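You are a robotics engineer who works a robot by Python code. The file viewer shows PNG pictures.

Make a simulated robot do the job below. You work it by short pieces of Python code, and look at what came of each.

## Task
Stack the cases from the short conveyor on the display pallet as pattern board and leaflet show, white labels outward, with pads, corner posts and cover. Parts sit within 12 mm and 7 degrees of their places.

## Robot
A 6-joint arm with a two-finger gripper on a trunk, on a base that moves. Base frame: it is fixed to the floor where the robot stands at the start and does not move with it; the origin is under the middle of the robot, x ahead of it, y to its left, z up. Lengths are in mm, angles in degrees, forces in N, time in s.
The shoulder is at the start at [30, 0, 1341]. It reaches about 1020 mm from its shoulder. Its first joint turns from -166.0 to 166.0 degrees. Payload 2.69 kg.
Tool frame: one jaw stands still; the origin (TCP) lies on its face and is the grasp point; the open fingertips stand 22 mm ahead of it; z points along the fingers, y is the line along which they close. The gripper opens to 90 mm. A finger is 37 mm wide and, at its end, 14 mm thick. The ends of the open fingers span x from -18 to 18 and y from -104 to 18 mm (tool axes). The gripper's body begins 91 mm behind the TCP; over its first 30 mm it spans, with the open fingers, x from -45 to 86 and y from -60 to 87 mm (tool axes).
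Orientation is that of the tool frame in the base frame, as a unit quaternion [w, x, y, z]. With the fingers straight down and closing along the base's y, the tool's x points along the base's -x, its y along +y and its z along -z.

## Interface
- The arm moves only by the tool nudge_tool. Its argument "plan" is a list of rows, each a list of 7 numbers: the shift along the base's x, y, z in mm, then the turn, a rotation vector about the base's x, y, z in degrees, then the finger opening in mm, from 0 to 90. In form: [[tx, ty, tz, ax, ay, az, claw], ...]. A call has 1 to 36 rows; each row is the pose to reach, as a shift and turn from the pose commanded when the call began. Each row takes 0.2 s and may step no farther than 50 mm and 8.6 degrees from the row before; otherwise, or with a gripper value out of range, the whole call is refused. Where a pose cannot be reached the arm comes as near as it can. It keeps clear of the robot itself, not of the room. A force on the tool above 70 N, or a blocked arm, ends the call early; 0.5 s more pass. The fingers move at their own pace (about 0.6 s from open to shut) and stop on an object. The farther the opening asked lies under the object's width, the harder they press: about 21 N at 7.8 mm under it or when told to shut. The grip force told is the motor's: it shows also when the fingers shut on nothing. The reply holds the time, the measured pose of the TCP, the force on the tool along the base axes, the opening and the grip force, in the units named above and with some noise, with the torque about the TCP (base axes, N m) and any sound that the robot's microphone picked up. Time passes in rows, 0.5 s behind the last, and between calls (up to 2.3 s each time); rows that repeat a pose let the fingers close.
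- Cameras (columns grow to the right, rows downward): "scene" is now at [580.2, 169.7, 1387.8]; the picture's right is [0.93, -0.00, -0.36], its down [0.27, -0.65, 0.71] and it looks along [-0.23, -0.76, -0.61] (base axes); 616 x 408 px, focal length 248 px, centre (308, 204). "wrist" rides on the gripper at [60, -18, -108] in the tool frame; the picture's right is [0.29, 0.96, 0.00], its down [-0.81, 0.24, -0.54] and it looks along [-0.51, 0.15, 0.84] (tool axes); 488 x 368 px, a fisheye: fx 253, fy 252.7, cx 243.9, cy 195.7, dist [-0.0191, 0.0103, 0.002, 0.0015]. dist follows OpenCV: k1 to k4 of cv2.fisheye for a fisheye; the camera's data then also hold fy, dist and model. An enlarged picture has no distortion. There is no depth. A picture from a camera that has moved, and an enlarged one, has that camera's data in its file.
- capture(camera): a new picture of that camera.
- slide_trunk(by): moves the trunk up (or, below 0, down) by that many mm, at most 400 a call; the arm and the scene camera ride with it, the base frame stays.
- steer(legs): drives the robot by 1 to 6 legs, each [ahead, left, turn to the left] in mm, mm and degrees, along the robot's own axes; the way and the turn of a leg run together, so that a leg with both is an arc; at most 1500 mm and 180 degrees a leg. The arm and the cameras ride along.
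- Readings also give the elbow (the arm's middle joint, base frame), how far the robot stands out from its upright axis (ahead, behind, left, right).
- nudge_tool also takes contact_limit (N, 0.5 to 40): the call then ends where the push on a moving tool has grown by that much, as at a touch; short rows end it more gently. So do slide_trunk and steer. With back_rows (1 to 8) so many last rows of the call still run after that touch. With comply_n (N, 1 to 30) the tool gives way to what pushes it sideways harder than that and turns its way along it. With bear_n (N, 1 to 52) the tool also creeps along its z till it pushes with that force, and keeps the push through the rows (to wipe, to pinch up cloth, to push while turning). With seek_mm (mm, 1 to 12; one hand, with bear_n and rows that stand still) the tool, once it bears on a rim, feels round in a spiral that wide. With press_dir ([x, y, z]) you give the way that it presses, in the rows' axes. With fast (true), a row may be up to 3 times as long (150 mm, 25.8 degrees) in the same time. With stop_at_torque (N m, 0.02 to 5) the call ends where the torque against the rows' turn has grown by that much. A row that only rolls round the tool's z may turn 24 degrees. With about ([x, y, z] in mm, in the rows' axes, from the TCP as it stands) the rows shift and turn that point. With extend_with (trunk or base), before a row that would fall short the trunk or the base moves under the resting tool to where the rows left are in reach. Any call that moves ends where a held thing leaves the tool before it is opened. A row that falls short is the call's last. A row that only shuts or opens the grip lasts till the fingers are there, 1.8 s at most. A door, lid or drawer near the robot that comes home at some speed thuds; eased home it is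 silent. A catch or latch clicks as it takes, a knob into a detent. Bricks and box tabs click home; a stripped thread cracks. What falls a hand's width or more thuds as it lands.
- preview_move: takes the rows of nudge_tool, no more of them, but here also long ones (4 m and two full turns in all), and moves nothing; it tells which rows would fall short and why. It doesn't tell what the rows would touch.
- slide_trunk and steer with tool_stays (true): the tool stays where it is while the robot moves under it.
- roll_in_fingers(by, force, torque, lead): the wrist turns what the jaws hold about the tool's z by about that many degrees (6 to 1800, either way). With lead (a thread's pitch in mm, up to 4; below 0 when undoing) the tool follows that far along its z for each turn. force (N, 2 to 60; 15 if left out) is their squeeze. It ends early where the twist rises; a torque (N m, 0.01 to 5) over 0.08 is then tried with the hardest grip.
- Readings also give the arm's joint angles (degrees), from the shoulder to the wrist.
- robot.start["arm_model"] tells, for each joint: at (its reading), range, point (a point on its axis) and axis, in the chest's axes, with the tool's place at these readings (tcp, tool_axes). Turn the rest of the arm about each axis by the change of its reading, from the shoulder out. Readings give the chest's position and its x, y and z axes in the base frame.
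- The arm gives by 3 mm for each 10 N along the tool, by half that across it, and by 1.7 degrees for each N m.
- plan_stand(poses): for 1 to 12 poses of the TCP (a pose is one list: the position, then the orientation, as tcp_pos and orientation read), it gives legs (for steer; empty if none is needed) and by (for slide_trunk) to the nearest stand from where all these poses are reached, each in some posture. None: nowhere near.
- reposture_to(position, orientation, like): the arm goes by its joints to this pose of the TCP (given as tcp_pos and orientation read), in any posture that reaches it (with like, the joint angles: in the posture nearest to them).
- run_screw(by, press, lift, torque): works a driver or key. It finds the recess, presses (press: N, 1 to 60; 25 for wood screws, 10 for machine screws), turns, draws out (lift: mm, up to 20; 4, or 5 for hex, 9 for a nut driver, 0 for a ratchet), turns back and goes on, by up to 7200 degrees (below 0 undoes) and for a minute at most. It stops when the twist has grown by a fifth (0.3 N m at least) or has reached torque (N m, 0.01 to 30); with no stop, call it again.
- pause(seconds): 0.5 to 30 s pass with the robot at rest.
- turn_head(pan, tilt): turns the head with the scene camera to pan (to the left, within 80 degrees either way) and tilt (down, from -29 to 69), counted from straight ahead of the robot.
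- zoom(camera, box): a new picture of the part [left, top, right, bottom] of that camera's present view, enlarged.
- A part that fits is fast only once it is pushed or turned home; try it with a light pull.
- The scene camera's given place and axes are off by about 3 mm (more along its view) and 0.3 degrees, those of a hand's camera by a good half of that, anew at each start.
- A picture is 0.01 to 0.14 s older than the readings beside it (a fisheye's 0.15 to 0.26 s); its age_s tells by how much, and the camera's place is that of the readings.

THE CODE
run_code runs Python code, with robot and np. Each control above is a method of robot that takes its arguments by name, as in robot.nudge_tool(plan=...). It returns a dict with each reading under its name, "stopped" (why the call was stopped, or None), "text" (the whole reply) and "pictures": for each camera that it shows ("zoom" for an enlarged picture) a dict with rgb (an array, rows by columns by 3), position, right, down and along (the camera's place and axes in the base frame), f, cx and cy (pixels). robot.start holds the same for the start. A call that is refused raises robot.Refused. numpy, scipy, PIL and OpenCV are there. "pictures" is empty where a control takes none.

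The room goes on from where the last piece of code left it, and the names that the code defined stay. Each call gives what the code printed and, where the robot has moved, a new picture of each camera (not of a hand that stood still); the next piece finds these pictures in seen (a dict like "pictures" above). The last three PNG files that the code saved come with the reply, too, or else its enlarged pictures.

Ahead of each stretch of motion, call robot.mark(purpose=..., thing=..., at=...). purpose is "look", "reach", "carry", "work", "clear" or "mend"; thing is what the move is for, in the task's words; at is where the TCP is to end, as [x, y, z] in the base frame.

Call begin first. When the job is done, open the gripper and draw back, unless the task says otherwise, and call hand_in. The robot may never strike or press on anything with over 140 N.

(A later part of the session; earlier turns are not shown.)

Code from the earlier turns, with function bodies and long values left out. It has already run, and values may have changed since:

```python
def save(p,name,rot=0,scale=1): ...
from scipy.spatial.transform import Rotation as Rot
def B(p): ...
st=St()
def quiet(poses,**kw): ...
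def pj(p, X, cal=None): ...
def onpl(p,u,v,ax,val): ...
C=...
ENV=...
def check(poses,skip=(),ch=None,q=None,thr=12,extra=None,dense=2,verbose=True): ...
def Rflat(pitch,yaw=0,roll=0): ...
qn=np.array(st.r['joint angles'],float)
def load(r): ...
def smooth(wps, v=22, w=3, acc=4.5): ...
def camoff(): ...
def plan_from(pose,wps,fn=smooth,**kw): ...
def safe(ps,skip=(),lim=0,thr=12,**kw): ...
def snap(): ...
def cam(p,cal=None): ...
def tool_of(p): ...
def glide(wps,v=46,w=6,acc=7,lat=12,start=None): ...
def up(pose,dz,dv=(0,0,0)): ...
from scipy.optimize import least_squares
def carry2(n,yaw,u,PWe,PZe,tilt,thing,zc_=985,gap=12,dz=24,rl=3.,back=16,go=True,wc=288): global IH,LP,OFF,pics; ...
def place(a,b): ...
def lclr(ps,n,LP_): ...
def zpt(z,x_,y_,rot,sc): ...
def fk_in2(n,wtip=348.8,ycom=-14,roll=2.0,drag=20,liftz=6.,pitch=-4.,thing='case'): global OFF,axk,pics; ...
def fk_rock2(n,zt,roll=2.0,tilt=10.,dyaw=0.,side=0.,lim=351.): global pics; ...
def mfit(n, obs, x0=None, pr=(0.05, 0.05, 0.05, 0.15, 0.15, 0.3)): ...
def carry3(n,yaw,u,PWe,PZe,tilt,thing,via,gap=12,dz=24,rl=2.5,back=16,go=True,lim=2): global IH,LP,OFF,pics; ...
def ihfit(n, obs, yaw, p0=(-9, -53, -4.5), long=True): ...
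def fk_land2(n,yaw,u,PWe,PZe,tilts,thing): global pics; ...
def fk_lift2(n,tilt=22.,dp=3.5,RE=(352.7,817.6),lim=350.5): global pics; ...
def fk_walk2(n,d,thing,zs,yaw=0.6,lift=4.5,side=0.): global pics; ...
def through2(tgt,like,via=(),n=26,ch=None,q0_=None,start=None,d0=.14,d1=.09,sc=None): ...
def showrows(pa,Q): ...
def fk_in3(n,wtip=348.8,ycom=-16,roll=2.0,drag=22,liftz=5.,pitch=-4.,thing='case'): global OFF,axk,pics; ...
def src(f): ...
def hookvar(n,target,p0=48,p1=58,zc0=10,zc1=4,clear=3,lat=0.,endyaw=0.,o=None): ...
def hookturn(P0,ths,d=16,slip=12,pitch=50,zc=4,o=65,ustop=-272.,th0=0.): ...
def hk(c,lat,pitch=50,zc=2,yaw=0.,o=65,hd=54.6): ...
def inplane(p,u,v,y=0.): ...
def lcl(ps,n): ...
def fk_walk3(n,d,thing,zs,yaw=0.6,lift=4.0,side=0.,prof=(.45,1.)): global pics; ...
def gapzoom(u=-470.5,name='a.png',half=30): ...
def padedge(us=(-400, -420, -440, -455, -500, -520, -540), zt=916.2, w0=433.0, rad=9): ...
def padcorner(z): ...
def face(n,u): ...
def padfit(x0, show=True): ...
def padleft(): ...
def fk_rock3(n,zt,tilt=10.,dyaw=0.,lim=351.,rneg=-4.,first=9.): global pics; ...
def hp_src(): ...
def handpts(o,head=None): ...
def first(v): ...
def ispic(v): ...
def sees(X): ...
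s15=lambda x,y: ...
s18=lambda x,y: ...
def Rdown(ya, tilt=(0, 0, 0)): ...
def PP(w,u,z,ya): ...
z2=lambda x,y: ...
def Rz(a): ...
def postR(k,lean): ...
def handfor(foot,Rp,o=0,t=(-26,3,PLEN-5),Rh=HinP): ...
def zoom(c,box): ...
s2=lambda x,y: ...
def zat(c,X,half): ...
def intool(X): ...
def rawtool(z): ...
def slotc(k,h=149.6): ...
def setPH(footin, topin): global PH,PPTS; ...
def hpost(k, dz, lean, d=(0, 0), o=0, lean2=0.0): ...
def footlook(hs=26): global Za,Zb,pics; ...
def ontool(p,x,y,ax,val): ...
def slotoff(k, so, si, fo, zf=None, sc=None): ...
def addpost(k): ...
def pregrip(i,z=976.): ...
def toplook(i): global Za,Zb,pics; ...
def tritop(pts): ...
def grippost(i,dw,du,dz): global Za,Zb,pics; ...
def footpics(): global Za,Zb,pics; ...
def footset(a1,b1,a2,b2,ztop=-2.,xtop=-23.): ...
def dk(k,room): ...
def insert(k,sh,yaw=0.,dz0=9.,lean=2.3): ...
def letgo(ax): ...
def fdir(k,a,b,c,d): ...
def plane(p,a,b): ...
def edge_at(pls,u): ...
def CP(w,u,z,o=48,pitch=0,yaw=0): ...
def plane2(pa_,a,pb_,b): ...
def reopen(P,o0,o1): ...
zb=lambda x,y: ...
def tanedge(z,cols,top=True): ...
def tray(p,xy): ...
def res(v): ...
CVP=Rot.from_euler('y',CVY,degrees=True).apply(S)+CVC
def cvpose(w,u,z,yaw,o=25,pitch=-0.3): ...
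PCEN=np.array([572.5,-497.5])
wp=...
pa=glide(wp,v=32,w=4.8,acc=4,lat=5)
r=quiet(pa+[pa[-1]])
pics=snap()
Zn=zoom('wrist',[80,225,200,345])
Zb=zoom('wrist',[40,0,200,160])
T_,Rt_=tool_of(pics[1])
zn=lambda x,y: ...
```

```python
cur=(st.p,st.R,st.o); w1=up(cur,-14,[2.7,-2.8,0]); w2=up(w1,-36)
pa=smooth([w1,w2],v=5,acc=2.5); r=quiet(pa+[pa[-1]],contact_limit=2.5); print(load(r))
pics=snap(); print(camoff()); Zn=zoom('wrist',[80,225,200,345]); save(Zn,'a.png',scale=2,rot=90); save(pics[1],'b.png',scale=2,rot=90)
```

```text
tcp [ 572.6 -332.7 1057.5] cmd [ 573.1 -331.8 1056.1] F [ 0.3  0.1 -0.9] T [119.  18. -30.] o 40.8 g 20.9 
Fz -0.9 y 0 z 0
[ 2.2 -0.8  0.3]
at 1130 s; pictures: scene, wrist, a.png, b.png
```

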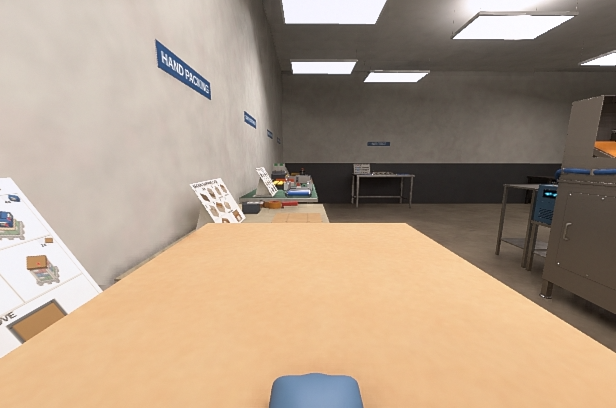

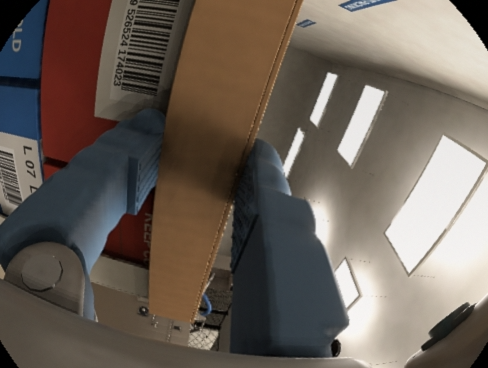

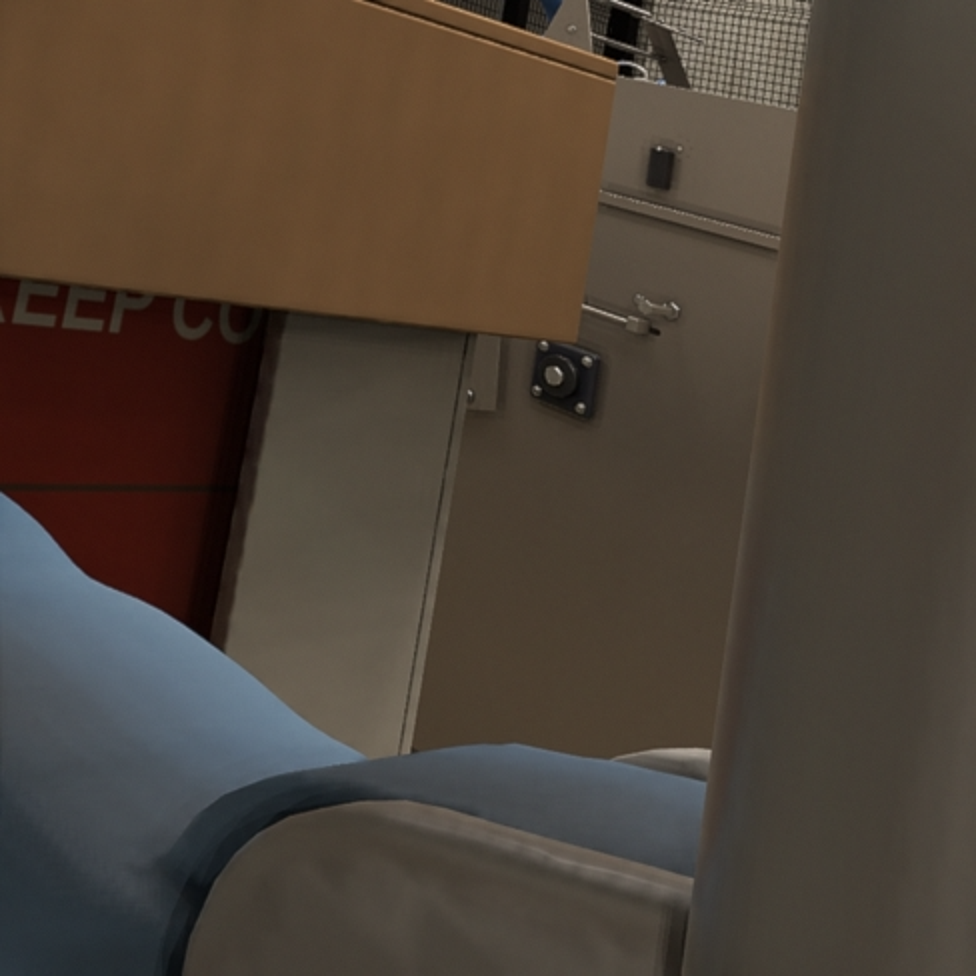

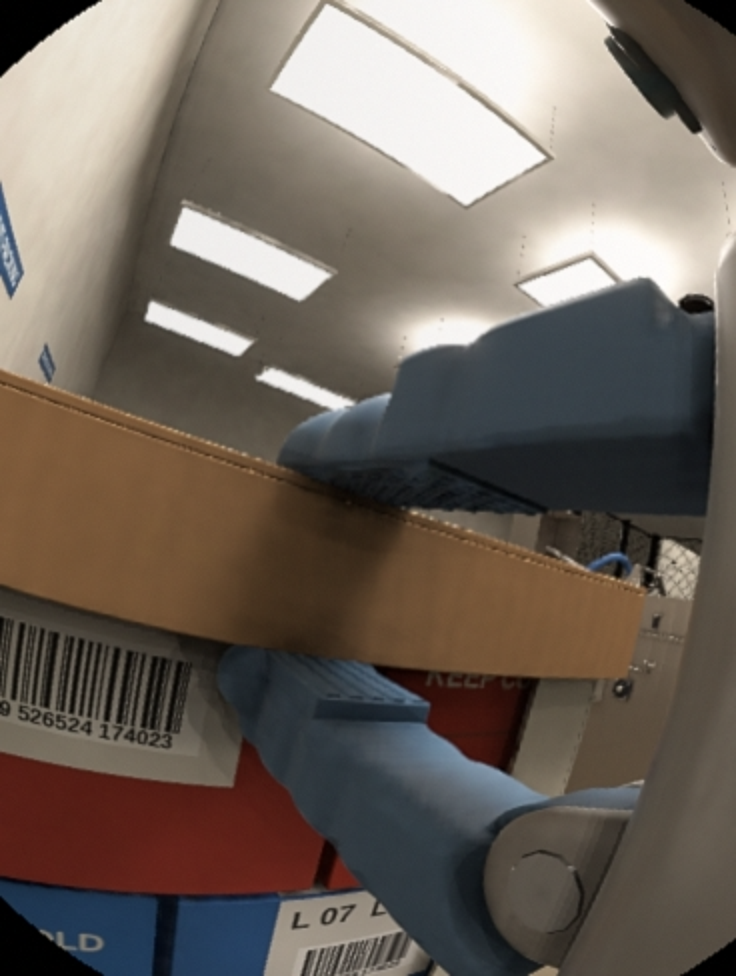

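```python
cur=(st.p,st.R,st.o); w2=up(cur,-16); w3=up(cur,-22.5)
pa=smooth([w2],v=4.5,acc=2.5)+[up(cur,-18),up(cur,-19.5),up(cur,-21),w3,w3]; r=quiet(pa,contact_limit=2.5); print(load(r))
pics=snap(); print(camoff(),tool_of(pics[1])[0]); save(pics[1],'b.png',scale=2,rot=90)
```

```text
tcp [ 570.8 -332.2 1037.4] cmd [ 570.8 -332.2 1037.4] F [0.1 0.2 0.4] T [127.  48. -40.] o 40.8 g 20.9 stopped in row 10: the force on the tool changed by as much as was ask
Fz 0.4 y 0 z 0
[-0.2 -1.   1.4] [ 571.  -331.2 1036. ]
at 1132 s; pictures: scene, wrist, b.png
```

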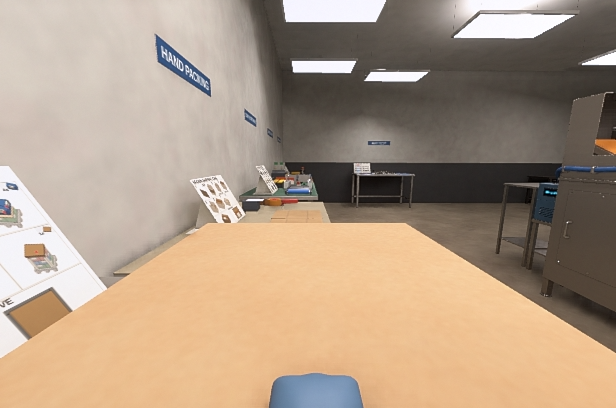

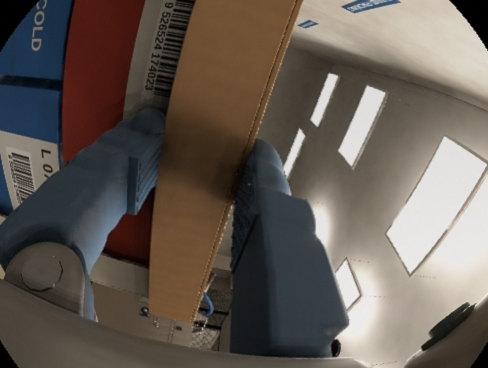

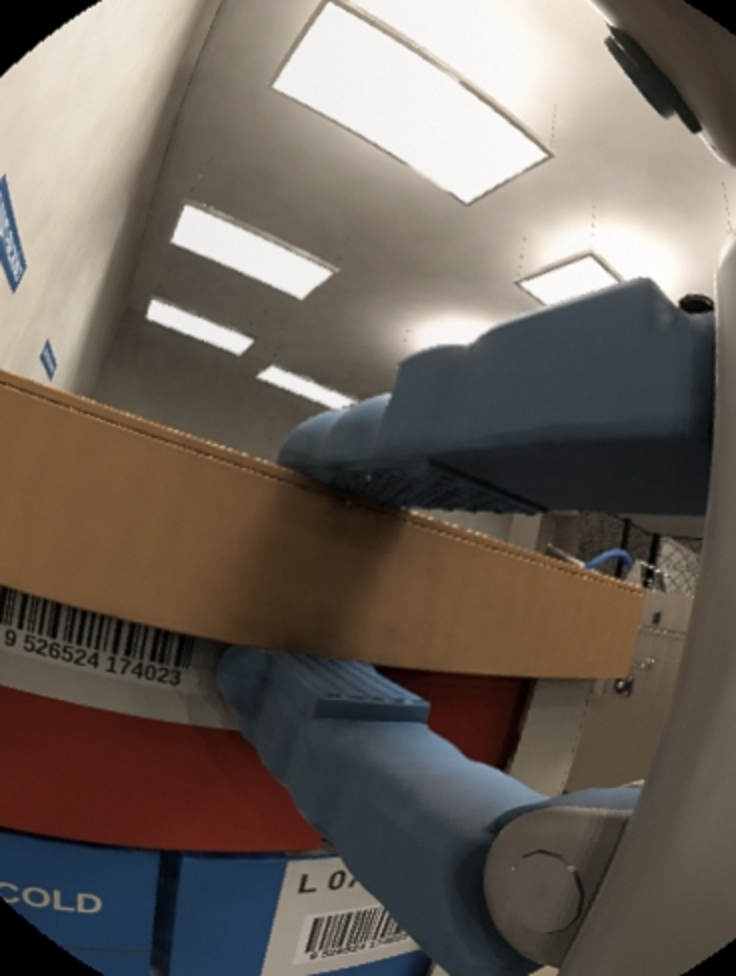

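```python
cur=(st.p,st.R,st.o); a=up(cur,1.0); b=up(cur,4.5)
o1=(a[0],a[1],50); o2=(b[0],b[1],60)
w1=up(o2,1,[0,30,0]); w2=(B([545,-200,1062]),Rflat(8,-84,90),90); w3=(B([520,-130,1085]),Rflat(14,-80,90),90)
pb=plan_from(o2,[w1,w2,w3],fn=glide,v=28,w=5,acc=6); c_=check([o1,o2]+pb,thr=20); assert c_['jm']>3 and c_['err']<1
robot.mark(purpose='clear',thing='cover',at=list(map(float,w3[0])))
r=quiet([o1,o2,o2]+pb)
pics=snap(); PFIN=pics; save(pics[0],'a.png',scale=2); save(pics[1],'b.png',scale=2,rot=90)
```

```text
rows 15 ikerr 0.0 jmargin 22 minJ5 87 maxdq 3 qend [-30.  40.   0. 111. 114. -87.  63.] near {'R1': (4.9, 'mov', 0), 'R4': (16.0, 'mov', 0)}
tcp [ 522.  -129.5 1082.8] cmd [ 520. -130. 1085.] F [ 0.6 -0.5  0.2] T [19. 11. 20.] o 90.0 g 0.0
at 1137 s; pictures: scene, wrist, a.png, b.png
```

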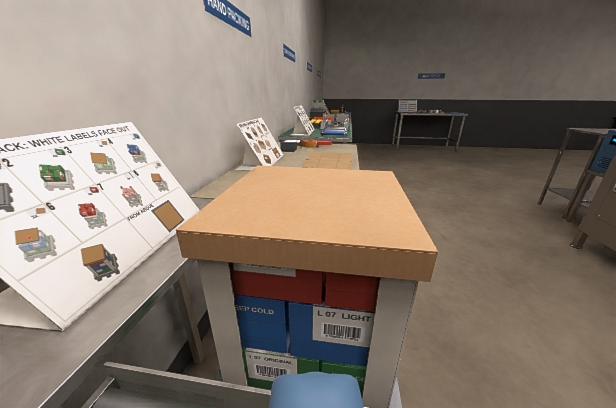

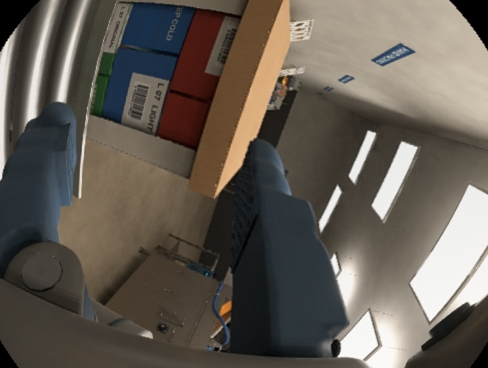

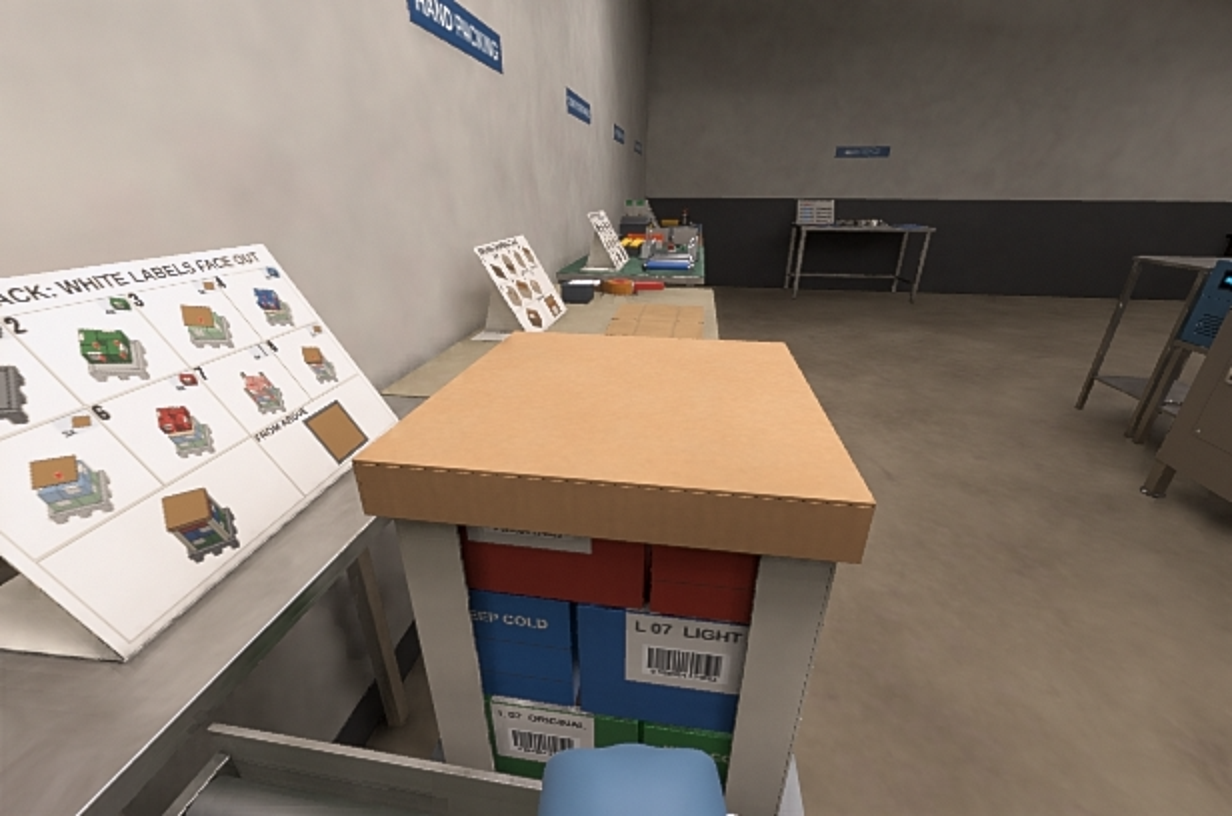

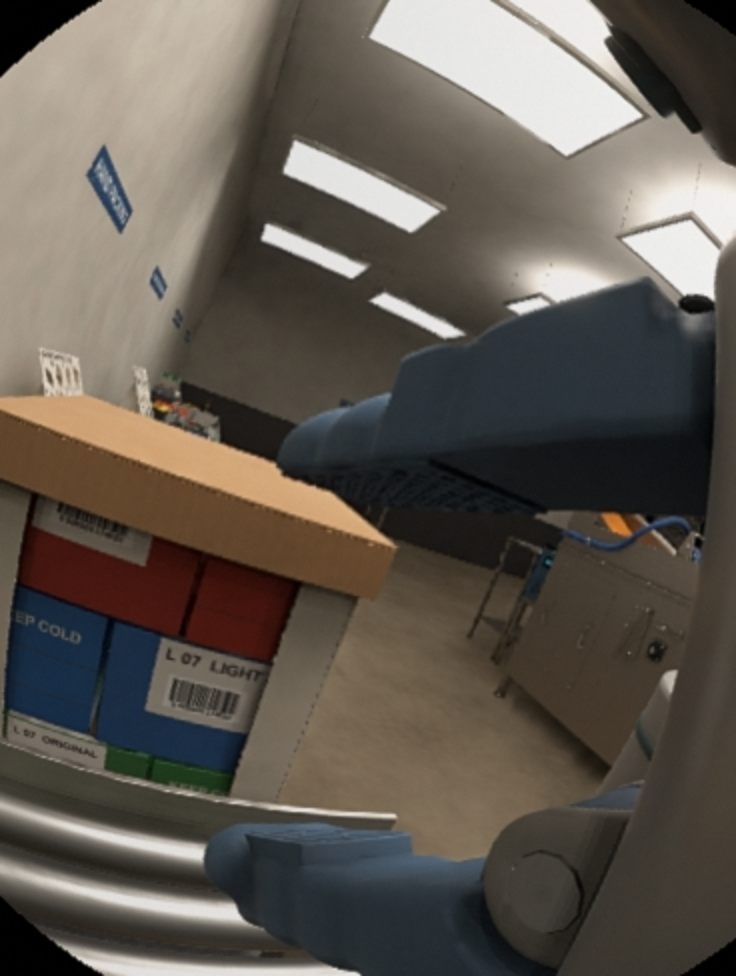

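```python
Z1=zoom('scene',[165,140,450,329]); save(Z1,'a.png',scale=2)
px=[(353,461),(875,503),(785,343),(517,331)]
cs=np.array([onpl(pics[0],*s2(*p),2,1035.5) for p in px]); print(cs,[np.linalg.norm(cs[i]-cs[i-1]).round(1) for i in range(4)],cs.mean(0))
def rs(v):
    Rr=Rot.from_euler('ZYX',v[3:6],degrees=True); K=Rr.apply(np.array([[1,1,0],[-1,1,0],[-1,-1,0],[1,-1,0]])*158.5)+v[:3]
    return np.r_[(pj(pics[0],K)-np.array([s2(*p) for p in px])).ravel(),(pj(pics[1],K[1:2])[0]-zpt(pics[1],396,547,90,2))*.5]
s=least_squares(rs,[572,-497,1036,0.6,0,0]); print('cover centre, yaw, pitch, roll',s.x,np.abs(s.fun).max())
cen=np.array([573.,-498.])
for n in sorted(C):
    x=C[n]; v=Rz(-.6).apply(np.r_[x[:2]-cen,0])[:2]; k=round((x[3]-.6)/90)%4; a=np.array([84.7,57.3]) if k%2==0 else np.array([57.3,84.7])
    print(n,'off',np.linalg.norm(np.abs(v)-a).round(1),'turn',round((x[3]-.6+45)%90-45,1),end=' | ')
```

```text
[[ 723.7 -328.2 1035.5]
 [ 415.3 -334.8 1035.5]
 [ 419.9 -639.9 1035.5]
 [ 726.3 -635.2 1035.5]] [np.float64(307.0), np.float64(308.5), np.float64(305.1), np.float64(306.4)] [ 571.3 -484.5 1035.5]
cover centre, yaw, pitch, roll [ 573.5 -496.2 1031.     0.6    0.3    0.2] 0.31270819632490543
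B1 off 3.8 turn -0.4 | B2 off 1.4 turn 0.3 | B3 off 3.7 turn -0.7 | B4 off 2.2 turn 0.7 | G1 off 2.5 turn -0.1 | G2 off 4.8 turn 0.1 | G3 off 3.0 turn 0.2 | G4 off 2.6 turn -0.1 | R1 off 2.9 turn -0.4 | R2 off 3.6 turn -0.3 | R3 off 2.4 turn -0.3 | R4 off 2.7 turn 0.8 |
at 1137 s; pictures: a.png
```

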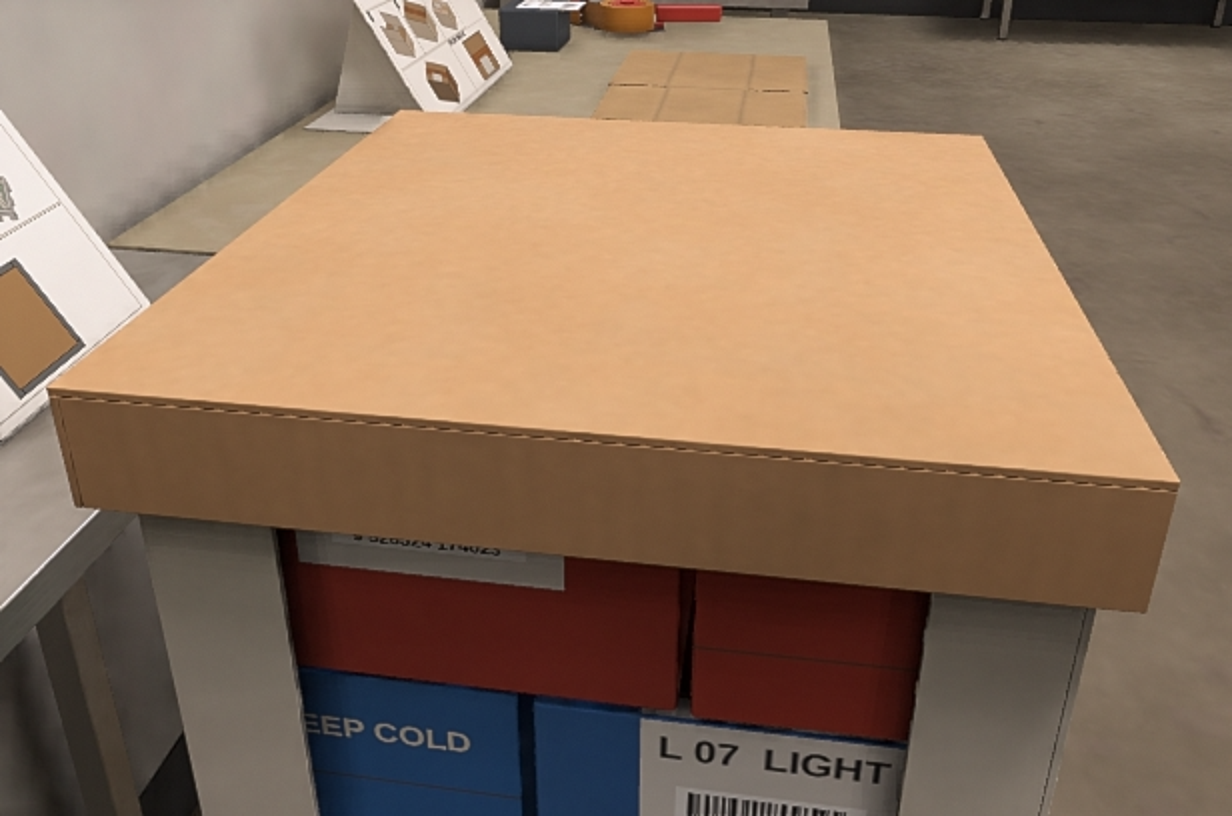

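Request:
hand_in()

```text
Handed in.
```

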